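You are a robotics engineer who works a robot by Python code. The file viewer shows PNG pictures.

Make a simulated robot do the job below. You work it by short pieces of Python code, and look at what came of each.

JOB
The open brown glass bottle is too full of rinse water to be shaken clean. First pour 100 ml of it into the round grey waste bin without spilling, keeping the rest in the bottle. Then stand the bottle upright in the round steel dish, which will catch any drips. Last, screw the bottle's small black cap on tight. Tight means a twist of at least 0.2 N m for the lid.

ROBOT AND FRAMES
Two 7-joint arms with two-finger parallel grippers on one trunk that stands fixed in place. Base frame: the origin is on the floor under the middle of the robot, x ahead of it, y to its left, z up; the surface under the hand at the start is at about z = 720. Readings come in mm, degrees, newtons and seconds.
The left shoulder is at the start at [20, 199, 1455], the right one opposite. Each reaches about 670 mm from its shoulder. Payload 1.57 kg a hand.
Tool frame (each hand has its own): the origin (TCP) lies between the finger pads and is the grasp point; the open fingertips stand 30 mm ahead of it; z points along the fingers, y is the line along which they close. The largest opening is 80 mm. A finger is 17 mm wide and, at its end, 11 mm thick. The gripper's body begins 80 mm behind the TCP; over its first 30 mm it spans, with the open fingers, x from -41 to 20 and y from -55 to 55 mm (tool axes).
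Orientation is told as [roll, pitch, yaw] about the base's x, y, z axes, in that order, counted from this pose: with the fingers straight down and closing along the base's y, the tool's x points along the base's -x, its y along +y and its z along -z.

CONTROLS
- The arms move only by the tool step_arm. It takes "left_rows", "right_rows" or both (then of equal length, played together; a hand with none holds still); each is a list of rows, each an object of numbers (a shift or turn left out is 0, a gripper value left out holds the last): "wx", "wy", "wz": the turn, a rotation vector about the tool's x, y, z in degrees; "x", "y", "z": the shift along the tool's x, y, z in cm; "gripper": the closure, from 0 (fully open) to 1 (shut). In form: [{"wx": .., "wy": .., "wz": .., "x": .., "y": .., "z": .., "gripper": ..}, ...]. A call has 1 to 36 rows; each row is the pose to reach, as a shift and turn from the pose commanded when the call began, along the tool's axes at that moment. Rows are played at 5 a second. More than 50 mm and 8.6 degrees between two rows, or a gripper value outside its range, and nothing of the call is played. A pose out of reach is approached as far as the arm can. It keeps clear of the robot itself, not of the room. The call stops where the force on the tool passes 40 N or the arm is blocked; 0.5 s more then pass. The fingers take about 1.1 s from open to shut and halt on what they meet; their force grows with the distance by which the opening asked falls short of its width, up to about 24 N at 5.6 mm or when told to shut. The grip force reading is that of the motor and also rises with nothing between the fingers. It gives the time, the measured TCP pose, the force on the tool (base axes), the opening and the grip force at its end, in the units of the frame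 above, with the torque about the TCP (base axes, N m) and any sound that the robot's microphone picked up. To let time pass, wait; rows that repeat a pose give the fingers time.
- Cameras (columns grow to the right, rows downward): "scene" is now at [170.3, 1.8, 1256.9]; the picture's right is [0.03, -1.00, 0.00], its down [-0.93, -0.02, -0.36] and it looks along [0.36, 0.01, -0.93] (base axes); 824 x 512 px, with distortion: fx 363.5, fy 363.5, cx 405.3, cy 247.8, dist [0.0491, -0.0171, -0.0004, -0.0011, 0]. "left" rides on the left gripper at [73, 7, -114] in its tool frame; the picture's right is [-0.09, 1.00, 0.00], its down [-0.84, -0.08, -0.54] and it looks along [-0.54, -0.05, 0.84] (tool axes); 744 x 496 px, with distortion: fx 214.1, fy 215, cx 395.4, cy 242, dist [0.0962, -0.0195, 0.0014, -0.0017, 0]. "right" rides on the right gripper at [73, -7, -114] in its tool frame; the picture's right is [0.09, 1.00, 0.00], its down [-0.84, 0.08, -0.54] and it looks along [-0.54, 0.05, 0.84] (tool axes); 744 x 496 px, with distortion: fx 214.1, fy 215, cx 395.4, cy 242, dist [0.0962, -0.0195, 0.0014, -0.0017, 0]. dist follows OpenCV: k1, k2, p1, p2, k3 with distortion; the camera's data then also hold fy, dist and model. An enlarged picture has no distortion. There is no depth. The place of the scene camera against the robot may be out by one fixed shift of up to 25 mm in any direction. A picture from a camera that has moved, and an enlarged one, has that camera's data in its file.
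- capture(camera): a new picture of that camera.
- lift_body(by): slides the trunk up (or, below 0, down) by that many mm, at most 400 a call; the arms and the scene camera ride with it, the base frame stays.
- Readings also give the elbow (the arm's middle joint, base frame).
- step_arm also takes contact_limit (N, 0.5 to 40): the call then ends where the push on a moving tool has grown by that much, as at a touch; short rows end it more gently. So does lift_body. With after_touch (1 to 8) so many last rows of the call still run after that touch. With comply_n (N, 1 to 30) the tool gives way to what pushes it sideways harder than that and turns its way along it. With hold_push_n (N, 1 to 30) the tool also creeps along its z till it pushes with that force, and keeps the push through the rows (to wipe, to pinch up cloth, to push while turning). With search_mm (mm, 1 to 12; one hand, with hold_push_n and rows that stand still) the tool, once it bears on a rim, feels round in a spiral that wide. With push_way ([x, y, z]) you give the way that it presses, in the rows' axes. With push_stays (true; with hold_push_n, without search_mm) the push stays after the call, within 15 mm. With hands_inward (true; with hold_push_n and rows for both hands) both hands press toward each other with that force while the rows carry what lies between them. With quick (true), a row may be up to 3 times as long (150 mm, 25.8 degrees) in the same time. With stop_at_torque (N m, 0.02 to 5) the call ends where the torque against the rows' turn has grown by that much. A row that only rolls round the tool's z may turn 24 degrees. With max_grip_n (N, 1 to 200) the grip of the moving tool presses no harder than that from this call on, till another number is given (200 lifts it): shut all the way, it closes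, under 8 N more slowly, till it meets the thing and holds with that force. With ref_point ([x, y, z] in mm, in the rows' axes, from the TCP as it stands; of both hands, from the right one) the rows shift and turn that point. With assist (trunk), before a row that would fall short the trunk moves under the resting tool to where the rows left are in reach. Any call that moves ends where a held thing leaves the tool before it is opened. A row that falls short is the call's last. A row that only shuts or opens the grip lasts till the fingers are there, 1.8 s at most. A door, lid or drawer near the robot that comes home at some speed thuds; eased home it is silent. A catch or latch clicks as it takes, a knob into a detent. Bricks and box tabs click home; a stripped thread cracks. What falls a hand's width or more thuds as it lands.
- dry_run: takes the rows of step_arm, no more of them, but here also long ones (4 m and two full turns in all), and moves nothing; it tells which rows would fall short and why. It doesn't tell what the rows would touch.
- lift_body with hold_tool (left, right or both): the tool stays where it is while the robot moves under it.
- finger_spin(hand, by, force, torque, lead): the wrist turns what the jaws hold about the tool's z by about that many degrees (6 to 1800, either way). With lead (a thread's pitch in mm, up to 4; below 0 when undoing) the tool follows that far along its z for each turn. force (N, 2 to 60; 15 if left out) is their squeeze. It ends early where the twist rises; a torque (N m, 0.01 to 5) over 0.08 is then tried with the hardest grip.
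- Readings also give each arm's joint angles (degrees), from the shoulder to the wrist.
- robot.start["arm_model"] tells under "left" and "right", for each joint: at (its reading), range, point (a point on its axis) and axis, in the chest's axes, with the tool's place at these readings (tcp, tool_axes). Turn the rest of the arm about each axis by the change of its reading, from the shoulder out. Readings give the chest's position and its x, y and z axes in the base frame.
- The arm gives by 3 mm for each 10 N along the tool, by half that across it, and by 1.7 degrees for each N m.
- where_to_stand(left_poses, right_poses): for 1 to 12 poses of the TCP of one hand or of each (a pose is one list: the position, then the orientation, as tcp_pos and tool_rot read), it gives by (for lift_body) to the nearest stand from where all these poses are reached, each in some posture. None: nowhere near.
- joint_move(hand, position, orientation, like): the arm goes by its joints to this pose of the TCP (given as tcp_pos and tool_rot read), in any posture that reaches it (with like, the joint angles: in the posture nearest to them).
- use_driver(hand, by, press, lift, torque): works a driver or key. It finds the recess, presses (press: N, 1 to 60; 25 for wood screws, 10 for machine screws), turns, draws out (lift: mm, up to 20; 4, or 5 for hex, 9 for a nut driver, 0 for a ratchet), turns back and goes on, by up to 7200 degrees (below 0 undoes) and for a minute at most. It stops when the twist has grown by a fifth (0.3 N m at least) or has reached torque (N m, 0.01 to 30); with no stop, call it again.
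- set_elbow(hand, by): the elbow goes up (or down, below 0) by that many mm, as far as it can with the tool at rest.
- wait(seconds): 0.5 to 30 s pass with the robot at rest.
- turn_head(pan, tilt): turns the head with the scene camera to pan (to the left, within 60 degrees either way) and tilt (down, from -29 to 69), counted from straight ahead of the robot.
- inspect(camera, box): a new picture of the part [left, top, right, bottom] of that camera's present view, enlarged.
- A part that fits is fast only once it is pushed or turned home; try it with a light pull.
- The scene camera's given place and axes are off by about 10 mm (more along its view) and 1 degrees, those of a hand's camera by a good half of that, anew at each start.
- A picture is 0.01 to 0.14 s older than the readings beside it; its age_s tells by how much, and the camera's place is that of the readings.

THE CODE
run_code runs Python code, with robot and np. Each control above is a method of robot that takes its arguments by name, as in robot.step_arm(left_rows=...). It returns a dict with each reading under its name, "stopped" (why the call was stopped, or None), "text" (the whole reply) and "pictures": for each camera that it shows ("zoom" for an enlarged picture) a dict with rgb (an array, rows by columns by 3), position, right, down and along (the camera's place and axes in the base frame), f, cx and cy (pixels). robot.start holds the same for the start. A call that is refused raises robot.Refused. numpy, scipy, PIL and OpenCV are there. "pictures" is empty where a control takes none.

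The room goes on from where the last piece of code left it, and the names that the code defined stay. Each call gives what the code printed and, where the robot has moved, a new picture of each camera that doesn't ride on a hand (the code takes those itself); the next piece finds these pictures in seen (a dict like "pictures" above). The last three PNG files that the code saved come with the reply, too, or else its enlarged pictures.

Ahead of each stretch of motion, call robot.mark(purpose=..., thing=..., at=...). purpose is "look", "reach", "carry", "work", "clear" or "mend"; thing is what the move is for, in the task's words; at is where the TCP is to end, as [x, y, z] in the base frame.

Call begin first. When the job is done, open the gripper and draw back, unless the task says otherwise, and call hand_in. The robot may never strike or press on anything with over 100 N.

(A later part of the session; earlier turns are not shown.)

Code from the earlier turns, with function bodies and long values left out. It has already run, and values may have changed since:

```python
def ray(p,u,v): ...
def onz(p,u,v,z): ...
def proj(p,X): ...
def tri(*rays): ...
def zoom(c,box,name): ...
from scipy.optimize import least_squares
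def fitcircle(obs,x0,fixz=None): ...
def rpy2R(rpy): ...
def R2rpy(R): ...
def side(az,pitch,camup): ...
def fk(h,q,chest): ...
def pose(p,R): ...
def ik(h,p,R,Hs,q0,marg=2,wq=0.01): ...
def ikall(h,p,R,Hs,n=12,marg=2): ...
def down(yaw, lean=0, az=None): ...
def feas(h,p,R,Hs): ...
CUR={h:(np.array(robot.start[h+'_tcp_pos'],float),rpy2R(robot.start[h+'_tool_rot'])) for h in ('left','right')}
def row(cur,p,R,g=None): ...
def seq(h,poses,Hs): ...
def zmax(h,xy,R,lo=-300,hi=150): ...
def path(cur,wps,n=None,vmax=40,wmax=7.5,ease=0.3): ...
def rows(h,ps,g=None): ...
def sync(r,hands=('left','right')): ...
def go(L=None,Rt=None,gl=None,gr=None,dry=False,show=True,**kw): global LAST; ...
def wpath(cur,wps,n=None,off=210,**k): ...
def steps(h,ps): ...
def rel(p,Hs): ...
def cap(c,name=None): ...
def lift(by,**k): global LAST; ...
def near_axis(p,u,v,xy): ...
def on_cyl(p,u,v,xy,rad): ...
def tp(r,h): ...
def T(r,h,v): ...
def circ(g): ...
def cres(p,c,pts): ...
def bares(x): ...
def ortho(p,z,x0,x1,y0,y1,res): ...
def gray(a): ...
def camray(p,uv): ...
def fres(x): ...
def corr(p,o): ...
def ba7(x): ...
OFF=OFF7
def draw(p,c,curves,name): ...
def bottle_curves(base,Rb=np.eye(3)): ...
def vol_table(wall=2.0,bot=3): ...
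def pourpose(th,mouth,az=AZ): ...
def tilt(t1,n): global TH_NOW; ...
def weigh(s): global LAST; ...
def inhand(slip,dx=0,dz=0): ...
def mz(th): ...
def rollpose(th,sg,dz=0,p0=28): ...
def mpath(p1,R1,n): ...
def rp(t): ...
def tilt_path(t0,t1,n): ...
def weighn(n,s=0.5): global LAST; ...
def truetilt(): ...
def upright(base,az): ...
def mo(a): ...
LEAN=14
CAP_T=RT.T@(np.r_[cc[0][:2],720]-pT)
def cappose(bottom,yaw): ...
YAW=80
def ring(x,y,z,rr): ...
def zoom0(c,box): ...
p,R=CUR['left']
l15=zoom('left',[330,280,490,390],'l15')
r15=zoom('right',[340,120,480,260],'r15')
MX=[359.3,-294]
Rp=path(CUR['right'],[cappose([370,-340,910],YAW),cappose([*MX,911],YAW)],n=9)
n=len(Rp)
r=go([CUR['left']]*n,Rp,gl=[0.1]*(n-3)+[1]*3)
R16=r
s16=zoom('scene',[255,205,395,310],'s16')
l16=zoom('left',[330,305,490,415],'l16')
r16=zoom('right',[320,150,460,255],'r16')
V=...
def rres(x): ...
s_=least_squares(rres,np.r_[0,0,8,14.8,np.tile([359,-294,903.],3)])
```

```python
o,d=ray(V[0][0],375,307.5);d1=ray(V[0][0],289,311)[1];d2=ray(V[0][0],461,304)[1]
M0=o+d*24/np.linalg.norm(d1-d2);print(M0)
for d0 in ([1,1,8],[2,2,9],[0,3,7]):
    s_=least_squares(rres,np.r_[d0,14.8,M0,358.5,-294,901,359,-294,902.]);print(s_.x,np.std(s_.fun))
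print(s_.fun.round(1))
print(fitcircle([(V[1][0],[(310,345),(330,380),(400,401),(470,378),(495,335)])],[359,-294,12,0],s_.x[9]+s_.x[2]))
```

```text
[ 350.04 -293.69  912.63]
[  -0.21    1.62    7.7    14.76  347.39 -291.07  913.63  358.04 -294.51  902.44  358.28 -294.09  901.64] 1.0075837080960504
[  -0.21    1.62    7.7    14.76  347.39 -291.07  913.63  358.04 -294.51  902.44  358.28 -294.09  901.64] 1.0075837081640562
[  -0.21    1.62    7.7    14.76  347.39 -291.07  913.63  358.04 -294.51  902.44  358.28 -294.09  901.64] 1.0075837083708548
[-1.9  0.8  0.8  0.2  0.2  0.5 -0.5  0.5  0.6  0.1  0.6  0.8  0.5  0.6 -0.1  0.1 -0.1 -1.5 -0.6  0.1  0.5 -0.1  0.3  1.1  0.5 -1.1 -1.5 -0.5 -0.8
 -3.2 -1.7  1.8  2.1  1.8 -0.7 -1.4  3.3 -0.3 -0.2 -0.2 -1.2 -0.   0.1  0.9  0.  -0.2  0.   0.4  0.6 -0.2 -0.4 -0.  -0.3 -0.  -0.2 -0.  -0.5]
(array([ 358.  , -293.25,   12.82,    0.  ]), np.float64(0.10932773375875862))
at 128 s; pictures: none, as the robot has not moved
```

```python
p,R=CUR['right']
r=go(Rt=[(p+[0.2,-1.2,-2.5],R),(p+[0.25,-1.7,-5],R)],show=False);R17=r
print(r['right_tcp_pos'],r['right_tool_rot'],r['right_contact_force'],T(r,'right',CAP_T)-T(R16,'right',CAP_T))
s17=zoom('scene',[255,205,395,310],'s17')
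l17=zoom('left',[330,305,490,415],'l17')
r17=zoom('right',[320,150,460,255],'r17')
```

```text
[355.9, -302.5, 937.7] [0.1, -14.0, 80.2] [-0.5, -0.4, 0.2] [-1.8  -2.94 -4.69]
at 128 s; pictures: scene, s17.png, l17.png, r17.png
```

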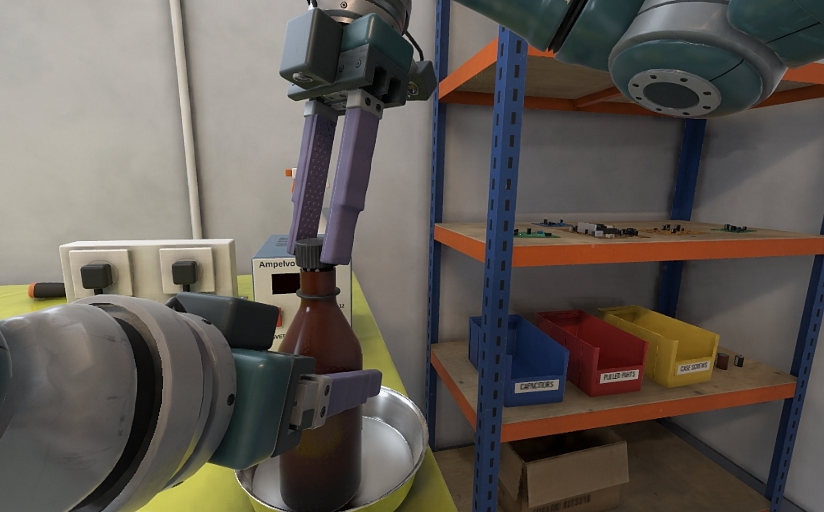

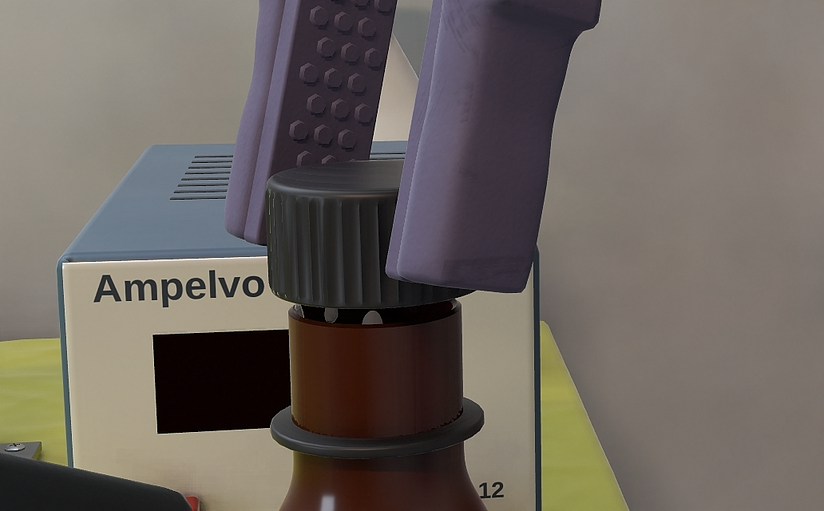

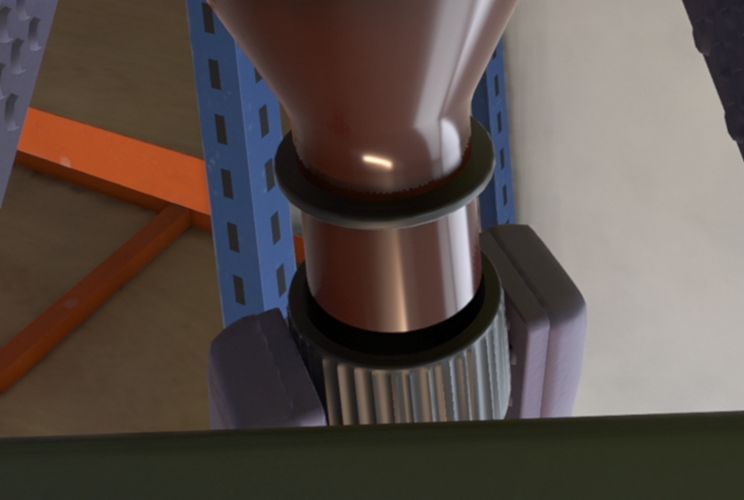

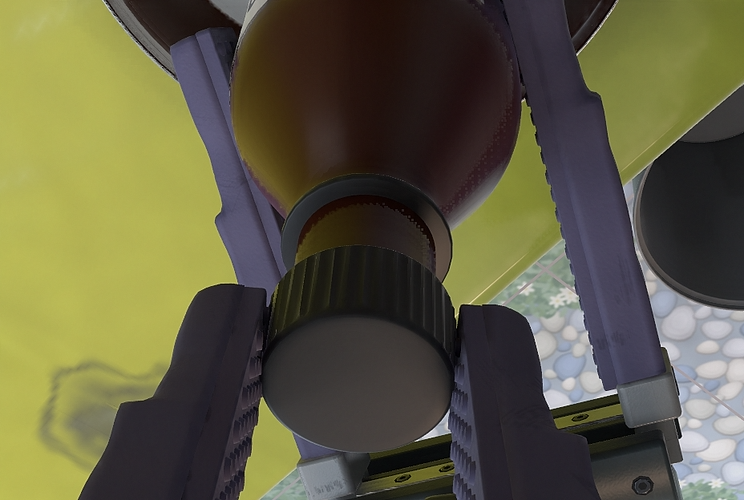

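```python
p,R=CUR['right']
r=go(Rt=[(p-[0,0,d],R) for d in np.arange(1.2,16,1.2)],contact_limit=4);R18=r
print(T(r,'right',CAP_T))
s18=zoom('scene',[255,205,395,310],'s18')
l18=zoom('left',[330,305,490,415],'l18')
r18=zoom('right',[320,150,460,255],'r18')
```

```text
time_s: 131.5
left_tcp_pos: [355.6, -287.4, 826.3]
left_tool_rot: [0.3, -64.7, -75.3]
left_contact_force: [-0.3, -0.6, 0.5]
left_moment: [0.01, 0.02, -0.02]
left_grip_width: 58.9
left_grasp_force: 24.2
left_joint angles: [78.5, -23.2, -117.2, 49.3, 140.1, -1.8, -44.1]
left_elbow: [227.3, 84.5, 1002.1]
right_tcp_pos: [357.6, -301.3, 924.3]
right_tool_rot: [-0.2, -14.1, 80.3]
right_contact_force: [0.1, 0.2, 0.1]
right_moment: [0.03, 0.0, 0.0]
right_grip_width: 28.6
right_grasp_force: 23.7
right_joint angles: [77.8, 63.0, -55.4, 87.5, 95.3, -105.4, -54.6]
right_elbow: [148.9, -401.4, 1043.2]
right joints allow a turn about the tool's z of: [220.0, -110.0]
trunk travel left (down, up): [-432.0, 808.0]
chest position: [-0.6, -0.5, 1057.0]
chest axes: [[1.0, 0.0, 0.0], [0.0, 1.0, 0.0], [0.0, 0.0, 1.0]]
head pan, tilt: [-57.9, 9.9]
stopped in row 13 (right hand): the force on the tool changed by as much as was asked; the commanded pose now lies on the row's line, as far along as the tool got
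[ 359.6  -295.25  891.7 ]
at 131 s; pictures: scene, s18.png, l18.png, r18.png
```

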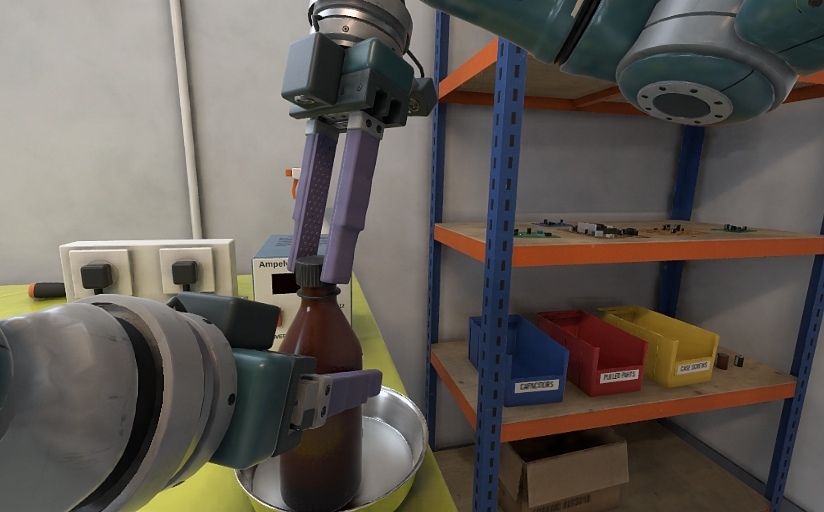

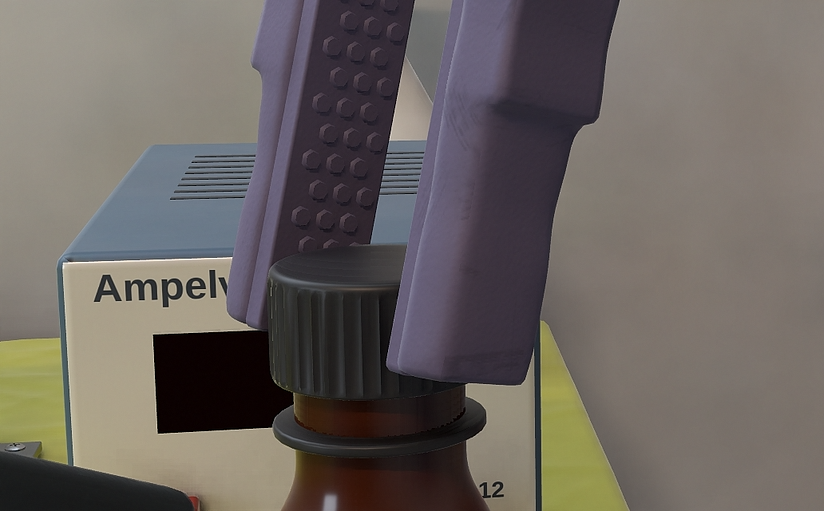

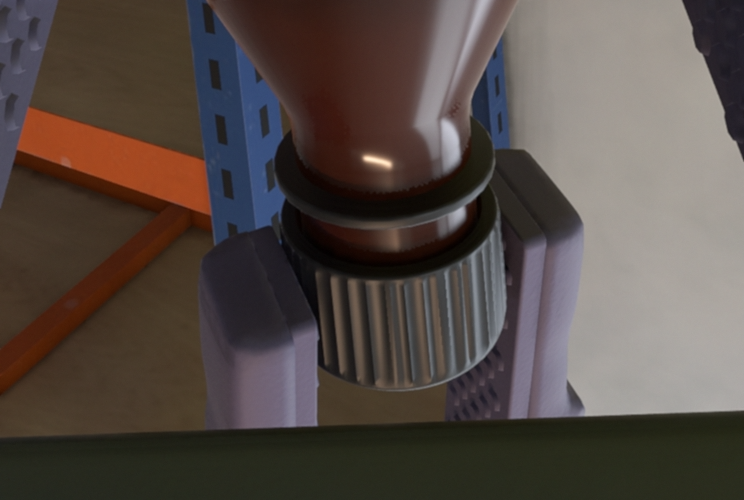

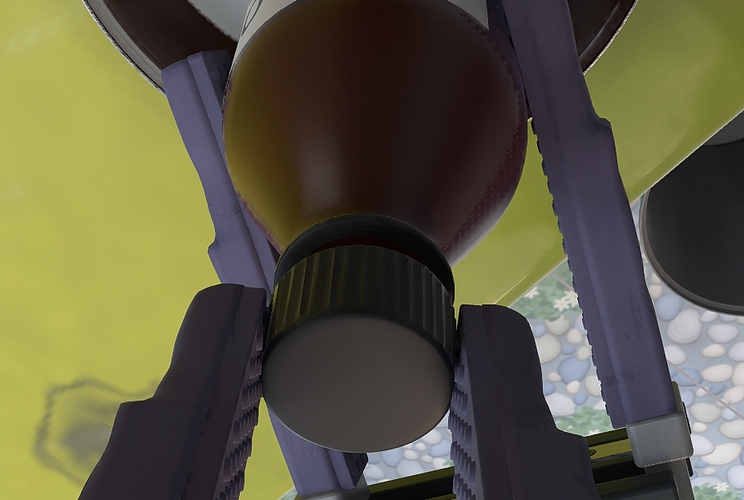

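```python
p,R=CUR['right'];R=down(YAW,LEAN);CUR['right']=(p,R)
CB=p+R@np.array([CAP_T[0],0,CAP_T[2]]);print(CB)
Y0=165
tgt=(CB+[0,0,31.8],down(Y0))
Rp=[CUR['right']]+wpath(CUR['right'],[tgt],off=-25,wmax=8.2,ease=0.2)
print(len(Rp),steps('right',Rp))
t=go(Rt=Rp+[(tgt[0]-[0,0,3*k/18],down(Y0-20*k)) for k in range(1,14)],dry=True)
assert 'every' in t
robot.mark(purpose='work',thing='screw the small black cap on tight',at=[float(v) for v in tgt[0]-[0,0,3]])
r=go(Rt=Rp,gr=0.45);R19=r
s19=zoom('scene',[255,205,395,310],'s19')
l19=zoom('left',[330,305,490,415],'l19')
r19=zoom('right',[320,150,460,255],'r19')
```

```text
[ 358.68 -295.15  891.68]
15 (np.float64(0.6226690625643707), np.float64(7.672147152007288))
every row is in reach
time_s: 135.2
left_tcp_pos: [355.6, -287.3, 826.3]
left_tool_rot: [0.3, -64.8, -75.3]
left_contact_force: [1.2, 0.1, 0.4]
left_moment: [-0.02, 0.03, 0.02]
left_grip_width: 58.9
left_grasp_force: 23.8
left_joint angles: [78.4, -23.2, -117.2, 49.3, 141.1, -1.7, -45.2]
left_elbow: [218.9, 83.2, 1001.3]
right_tcp_pos: [358.9, -296.0, 924.1]
right_tool_rot: [0.4, 0.0, 165.3]
right_contact_force: [0.4, 0.1, 0.5]
right_moment: [0.01, 0.0, -0.02]
right_grip_width: 43.7
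right_grasp_force: 0.1
right_joint angles: [89.3, 57.4, -70.7, 90.9, 89.6, -109.0, -131.9]
right_elbow: [169.6, -384.5, 1062.2]
right joints allow a turn about the tool's z of: [300.0, -40.0]
trunk travel left (down, up): [-432.0, 808.0]
chest position: [-0.6, -0.5, 1057.1]
chest axes: [[1.0, 0.0, 0.0], [0.0, 1.0, 0.0], [0.0, 0.0, 1.0]]
head pan, tilt: [-57.9, 9.9]
at 135 s; pictures: scene, s19.png, l19.png, r19.png
```

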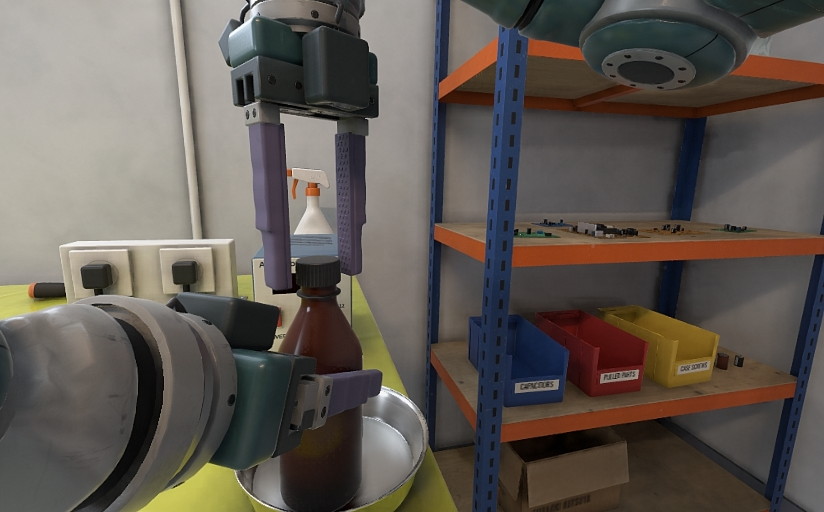

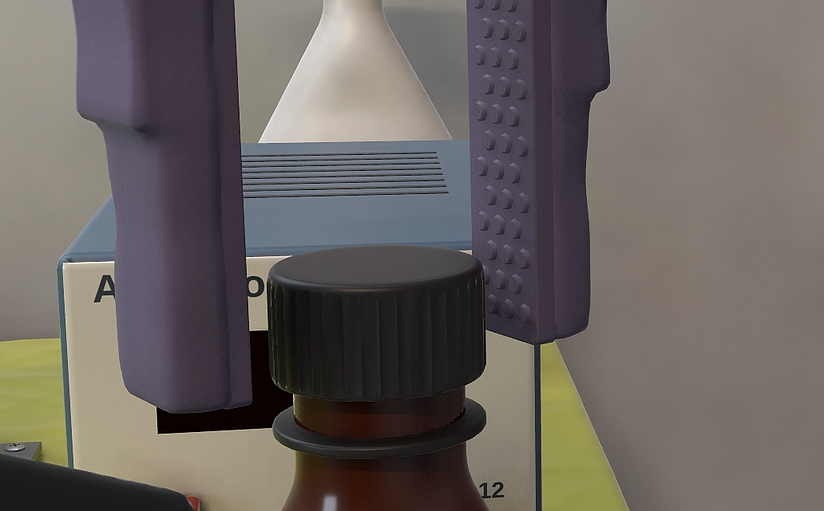

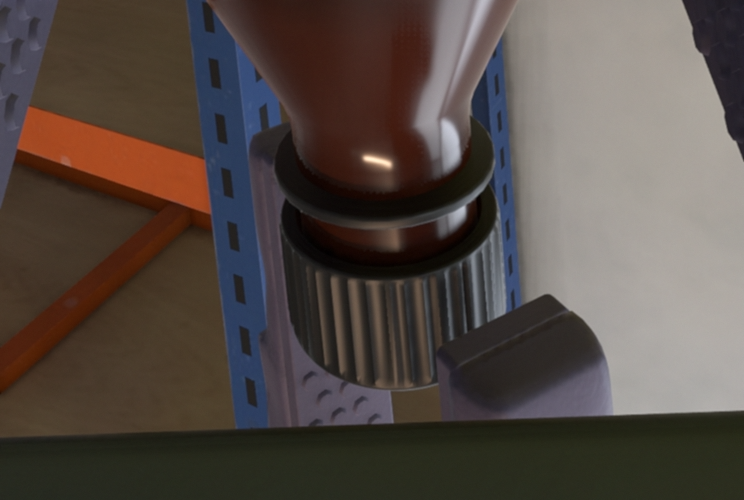

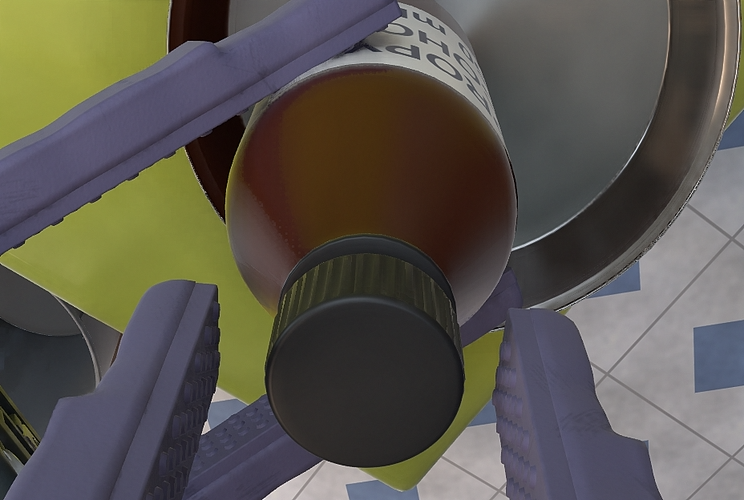

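```python
pT,RT=tp(R19,'right')
cc=fitcircle([(corr(r19,OFF['right']),[(266,375),(285,326),(325,301),(365,296),(415,310),(450,342),(464,385),(445,434),(405,461),(362,467),(312,453),(277,418)])],[359,-295,15,906.3],906.3)
off=RT.T@(np.r_[cc[0][:2],906.3]-pT);print(cc,off)
p,R=CUR['right'];p=p+R@np.array([np.clip(off[0],-.7,.7)*.5,np.clip(off[1]+0.83,-1,1),0])
r=go(Rt=[(p,R),(p,R)],gr=[0.6,1.0],show=False)
print(r['right_grip_width'],r['right_grasp_force'],r['right_contact_force'],r['right_moment'])
angs=[6,18]+list(range(33,274,15))+[282]
r=go(Rt=[(p,down(Y0-a)) for a in angs],hold_push_n=4,stop_at_torque=0.3);R20=r
s20=zoom('scene',[255,205,395,310],'s20')
l20=zoom('left',[330,305,490,415],'l20')
r20=zoom('right',[320,150,460,255],'r20')
```

```text
(array([ 357.14, -295.93,   14.83,  906.3 ]), np.float64(0.1835519787825888)) [-1.72  0.26 17.8 ]
28.6 24.2 [-0.5, 0.5, -0.4] [-0.01, -0.03, 0.03]
time_s: 140.6
left_tcp_pos: [355.9, -287.4, 826.5]
left_tool_rot: [0.3, -64.7, -75.4]
left_contact_force: [-3.8, 1.0, 1.2]
left_moment: [0.0, -0.05, 0.31]
left_grip_width: 58.0
left_grasp_force: 22.1
left_joint angles: [78.5, -23.2, -117.2, 49.2, 141.1, -1.9, -45.1]
left_elbow: [225.2, 83.6, 1002.7]
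right_tcp_pos: [357.2, -295.9, 921.5]
right_tool_rot: [0.4, -0.2, -102.1]
right_contact_force: [2.7, -0.9, 1.1]
right_moment: [-0.03, 0.01, -0.33]
right_grip_width: 28.6
right_grasp_force: 24.3
right_joint angles: [80.5, 56.2, -58.5, 91.9, 84.6, -113.4, 135.2]
right_elbow: [171.9, -383.3, 1043.9]
right joints allow a turn about the tool's z of: [30.0, -300.0]
trunk travel left (down, up): [-431.0, 809.0]
chest position: [-0.6, -0.6, 1057.1]
chest axes: [[1.0, 0.0, 0.0], [0.0, 1.0, -0.0001], [0.0, 0.0001, 1.0]]
head pan, tilt: [-57.9, 9.9]
stopped in row 20 (right hand): the torque grew by the amount asked; the commanded pose is now the measured one
at 141 s; pictures: scene, s20.png, l20.png, r20.png
```

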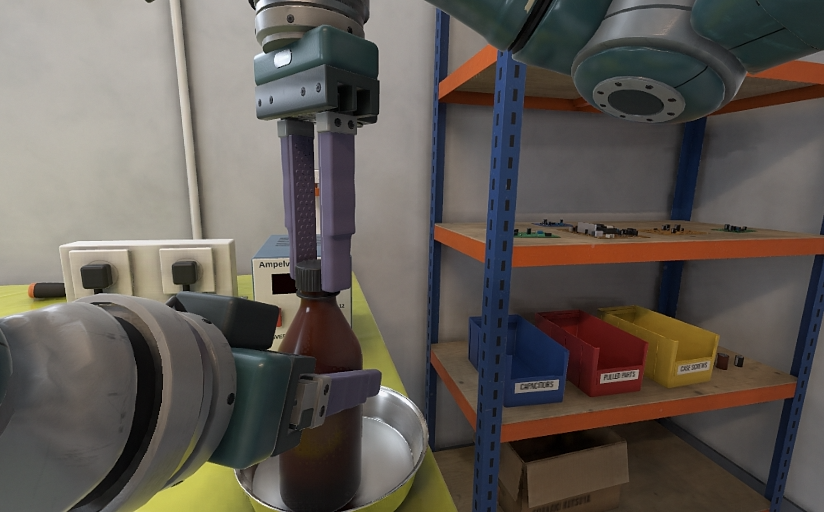

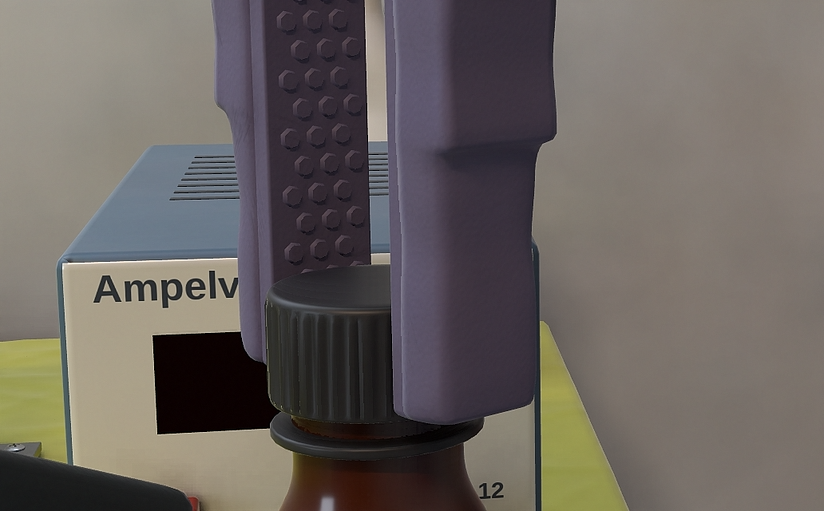

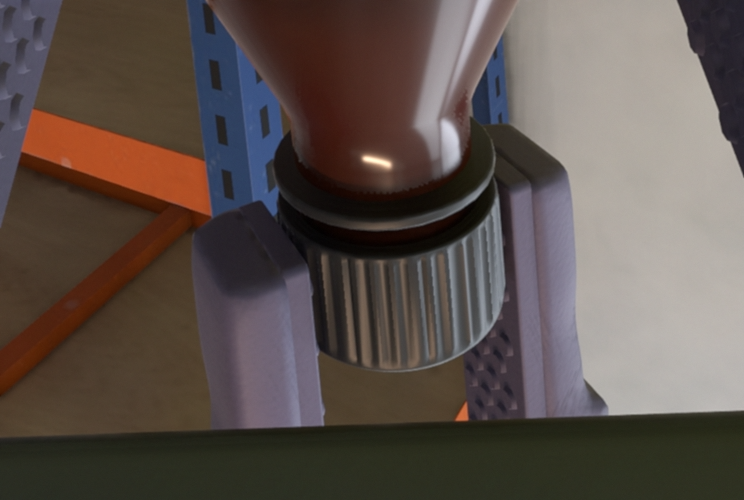

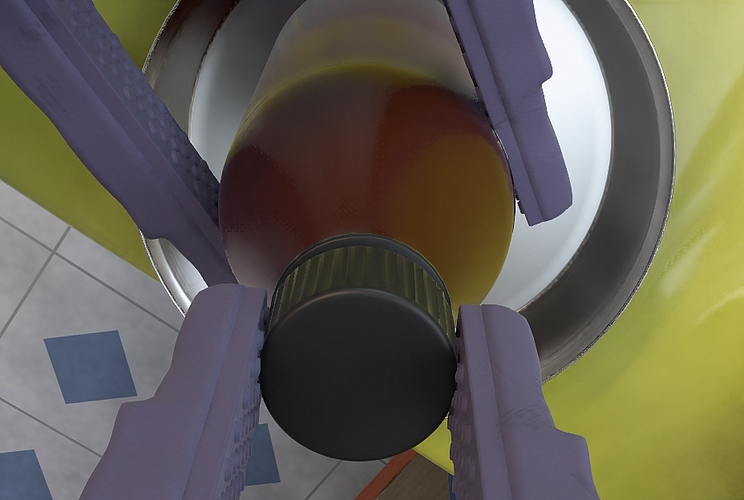

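```python
r=robot.step_arm(right_rows=[{'wz':a} for a in (0.8,1.6,2.1,2.5)]);LAST=r;sync(r,['right'])
print(r['text'])
s21=zoom('scene',[255,205,395,310],'s21')
l21=zoom('left',[330,305,490,415],'l21')
```

```text
time_s: 141.8
left_tcp_pos: [355.2, -287.2, 827.2]
left_tool_rot: [-0.1, -64.7, -76.1]
left_contact_force: [-0.6, 0.3, 0.1]
left_moment: [0.03, 0.01, -0.23]
left_grip_width: 58.0
left_grasp_force: 21.5
left_joint angles: [77.6, -22.6, -115.3, 49.0, 140.0, -3.6, -46.5]
left_elbow: [225.1, 83.6, 1000.1]
right_tcp_pos: [356.2, -296.1, 921.1]
right_tool_rot: [0.3, -0.1, -103.3]
right_contact_force: [-0.6, 0.0, 0.1]
right_moment: [0.02, -0.03, 0.23]
right_grip_width: 28.6
right_grasp_force: 24.3
right_joint angles: [85.8, 57.7, -66.5, 92.1, 88.0, -110.0, 136.9]
right_elbow: [167.7, -387.3, 1052.6]
right joints allow a turn about the tool's z of: [30.0, -310.0]
trunk travel left (down, up): [-431.0, 809.0]
chest position: [-0.6, -0.5, 1057.2]
chest axes: [[1.0, 0.0, 0.0], [0.0, 1.0, 0.0], [0.0, 0.0, 1.0]]
head pan, tilt: [-57.9, 9.9]
at 142 s; pictures: scene, s21.png, l21.png
```

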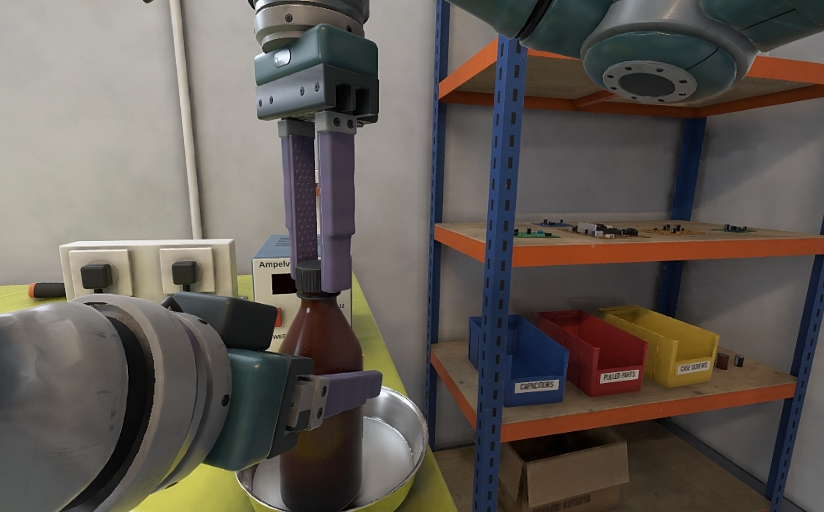

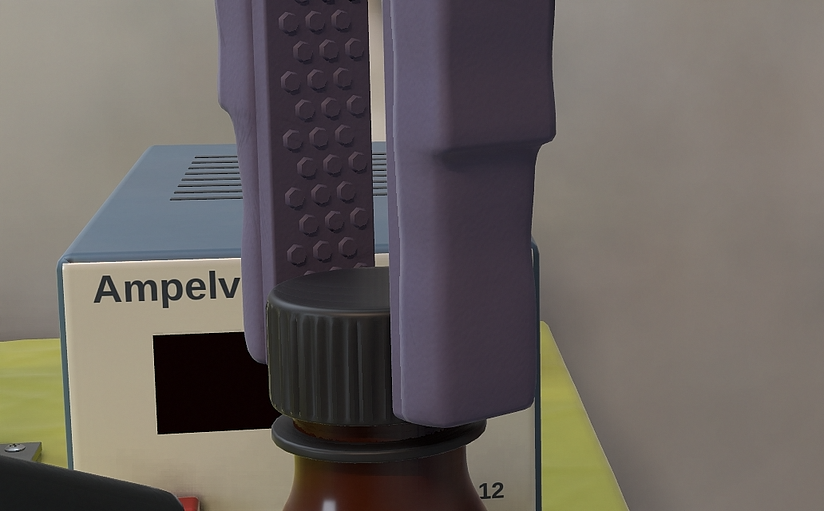

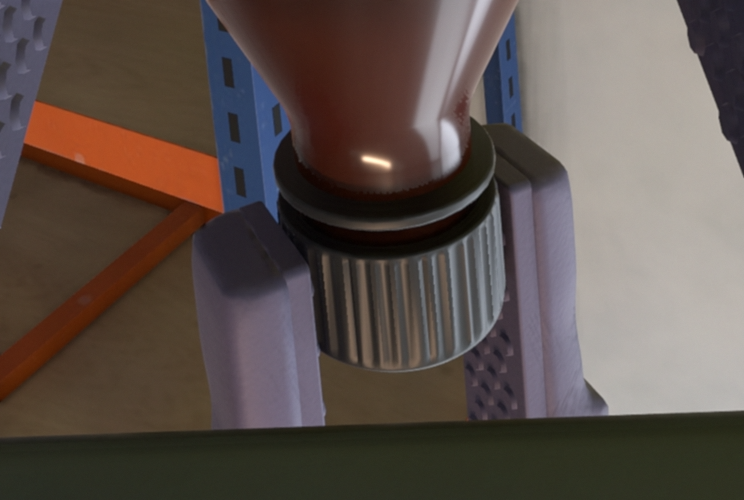

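```python
r=robot.step_arm(right_rows=[{'wz':a} for a in (0.5,1.0)]);LAST=r;sync(r,['right'])
print(r['text'])
l22=zoom('left',[330,305,490,415],'l22')
```

```text
time_s: 142.4
left_tcp_pos: [355.4, -287.1, 827.3]
left_tool_rot: [-0.2, -64.6, -75.7]
left_contact_force: [2.6, -0.2, -0.4]
left_moment: [-0.01, 0.17, -0.28]
left_grip_width: 57.8
left_grasp_force: 21.7
left_joint angles: [76.1, -22.6, -114.1, 47.7, 139.2, -4.5, -47.8]
left_elbow: [223.3, 84.3, 998.7]
right_tcp_pos: [356.6, -296.6, 922.3]
right_tool_rot: [0.1, -0.2, -104.1]
right_contact_force: [-2.2, 0.2, 0.6]
right_moment: [0.0, 0.03, 0.33]
right_grip_width: 28.6
right_grasp_force: 24.3
right_joint angles: [87.2, 58.1, -69.3, 91.9, 88.9, -108.4, 137.4]
right_elbow: [167.5, -389.7, 1062.2]
right joints allow a turn about the tool's z of: [30.0, -310.0]
trunk travel left (down, up): [-431.0, 809.0]
chest position: [-0.3, 0.5, 1059.2]
chest axes: [[1.0, 0.0, 0.0], [0.0, 1.0, 0.0], [0.0, 0.0, 1.0]]
head pan, tilt: [-57.9, 9.9]
at 142 s; pictures: scene, l22.png
```

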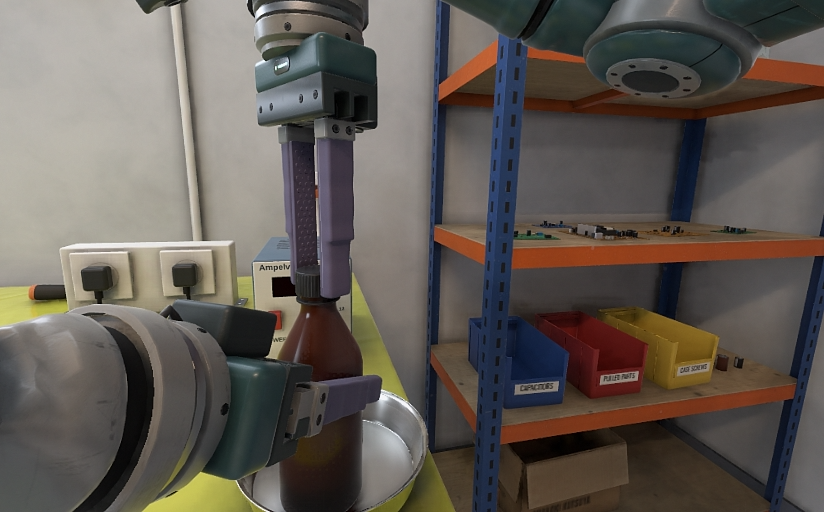

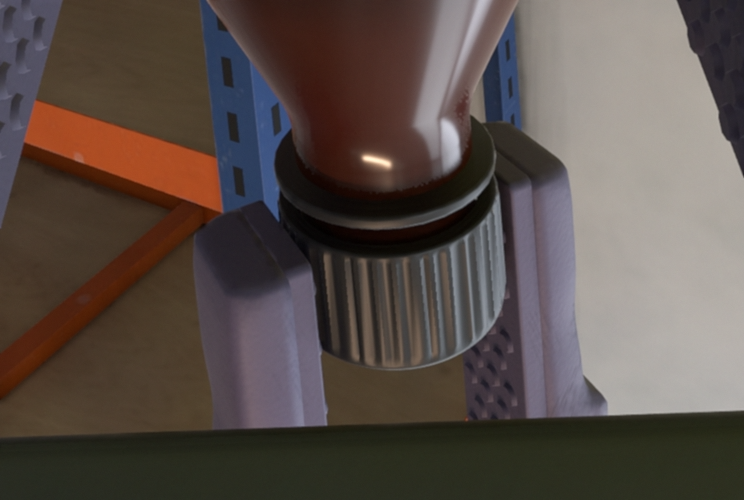

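```python
sync(LAST,['left'])
pl,Rl=CUR['left'];pr,Rr_=CUR['right']
h=Rl[:,2].copy();h[2]=0;h/=np.linalg.norm(h)
Lp=path(CUR['left'],[(pl-60*h+[0,0,6],Rl),(pl-125*h+[12,0,15],Rl)],n=10)
Rp=path(CUR['right'],[(pr+[-5,-35,10],Rr_),(pr+[5,-110,18],Rr_)],n=10)
assert 'every' in go(Lp,Rp,dry=True)
robot.mark(purpose='clear',thing='small black cap',at=[float(v) for v in Rp[-1][0]])
r=go(Rt=[CUR['right']],gr=0.0,show=False);print(r['right_grip_width'],r['left_contact_force'],r['left_moment'])
robot.mark(purpose='clear',thing='brown glass bottle',at=[float(v) for v in Lp[-1][0]])
r=go([CUR['left']]+Lp,[CUR['right']]+Rp,gl=0.0,gr=0.0)
sF=zoom('scene',[180,235,480,511],'sF')
cap('left','lF');cap('right','rF');
```

```text
every row is in reach
79.9 [-0.7, 1.0, 0.3] [0.02, -0.01, -0.02]
time_s: 146.9
left_tcp_pos: [336.4, -167.1, 840.7]
left_tool_rot: [0.2, -64.9, -75.9]
left_contact_force: [-0.3, 0.4, 0.7]
left_moment: [-0.02, 0.0, -0.02]
left_grip_width: 79.7
left_grasp_force: 0.1
left_joint angles: [94.1, 4.0, -126.7, 95.0, 140.7, 16.2, -42.4]
left_elbow: [260.3, 194.1, 1060.6]
right_tcp_pos: [361.3, -407.5, 939.8]
right_tool_rot: [0.1, -0.2, -104.9]
right_contact_force: [-0.5, -0.4, 1.4]
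right_moment: [0.01, 0.01, 0.02]
right_grip_width: 79.9
right_grasp_force: 0.1
right_joint angles: [90.7, 62.5, -67.8, 69.5, 81.8, -111.3, 110.3]
right_elbow: [153.1, -399.0, 1072.9]
left joints allow a turn about the tool's z of: [0.0, -240.0]
right joints allow a turn about the tool's z of: [60.0, -30.0]
trunk travel left (down, up): [-431.0, 809.0]
chest position: [-0.3, 0.4, 1059.0]
chest axes: [[1.0, 0.0, 0.0], [0.0, 1.0, -0.0001], [0.0, 0.0001, 1.0]]
head pan, tilt: [-57.9, 9.9]
at 147 s; pictures: scene, sF.png, lF.png, rF.png
```

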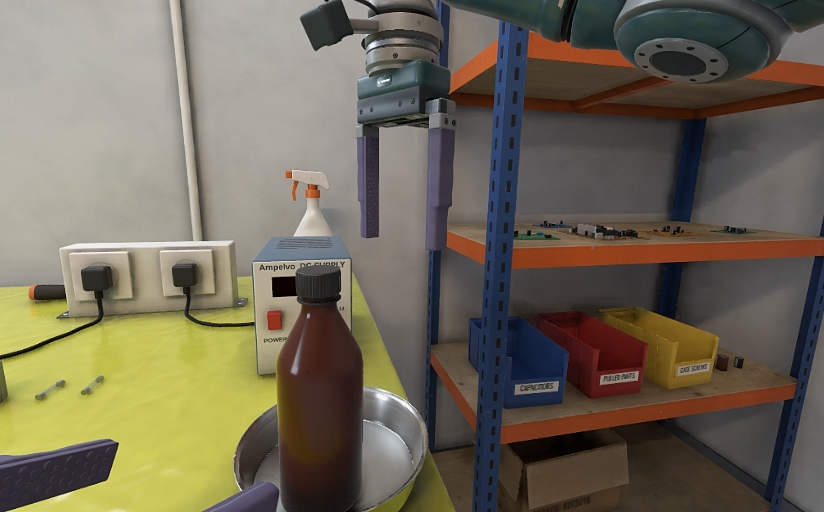

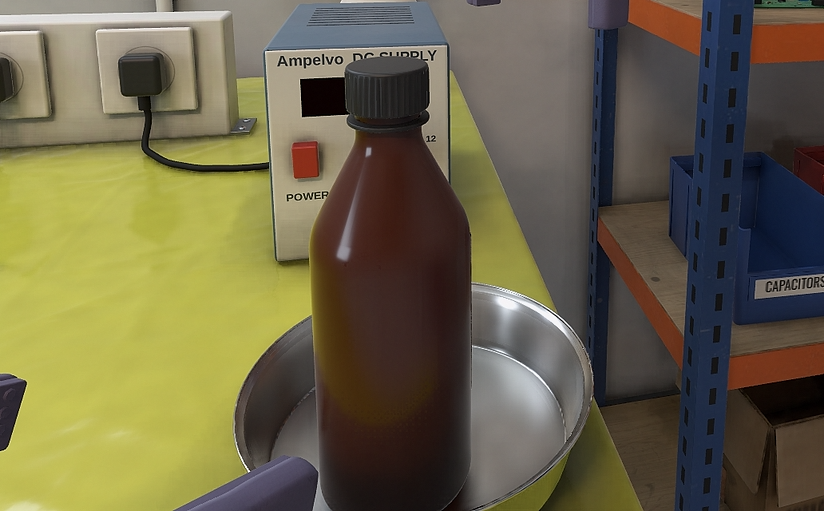

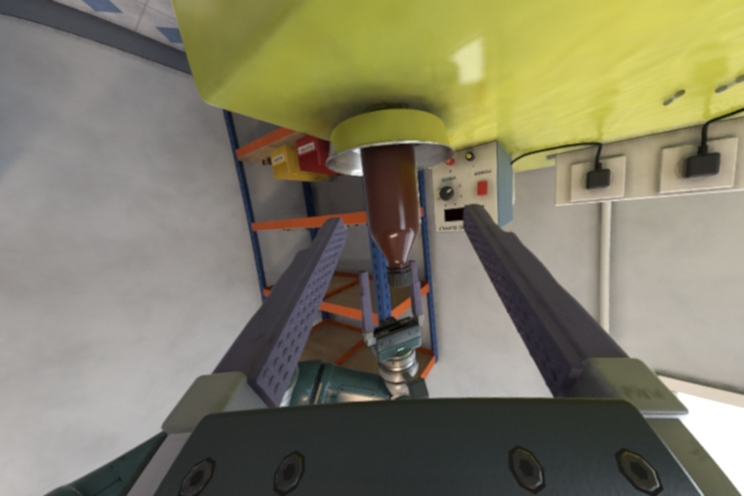

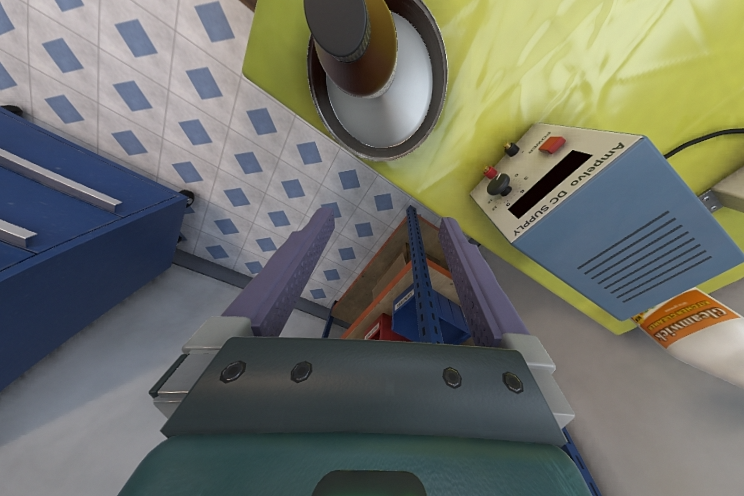

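Request:
hand_in()

```text
Handed in.
```

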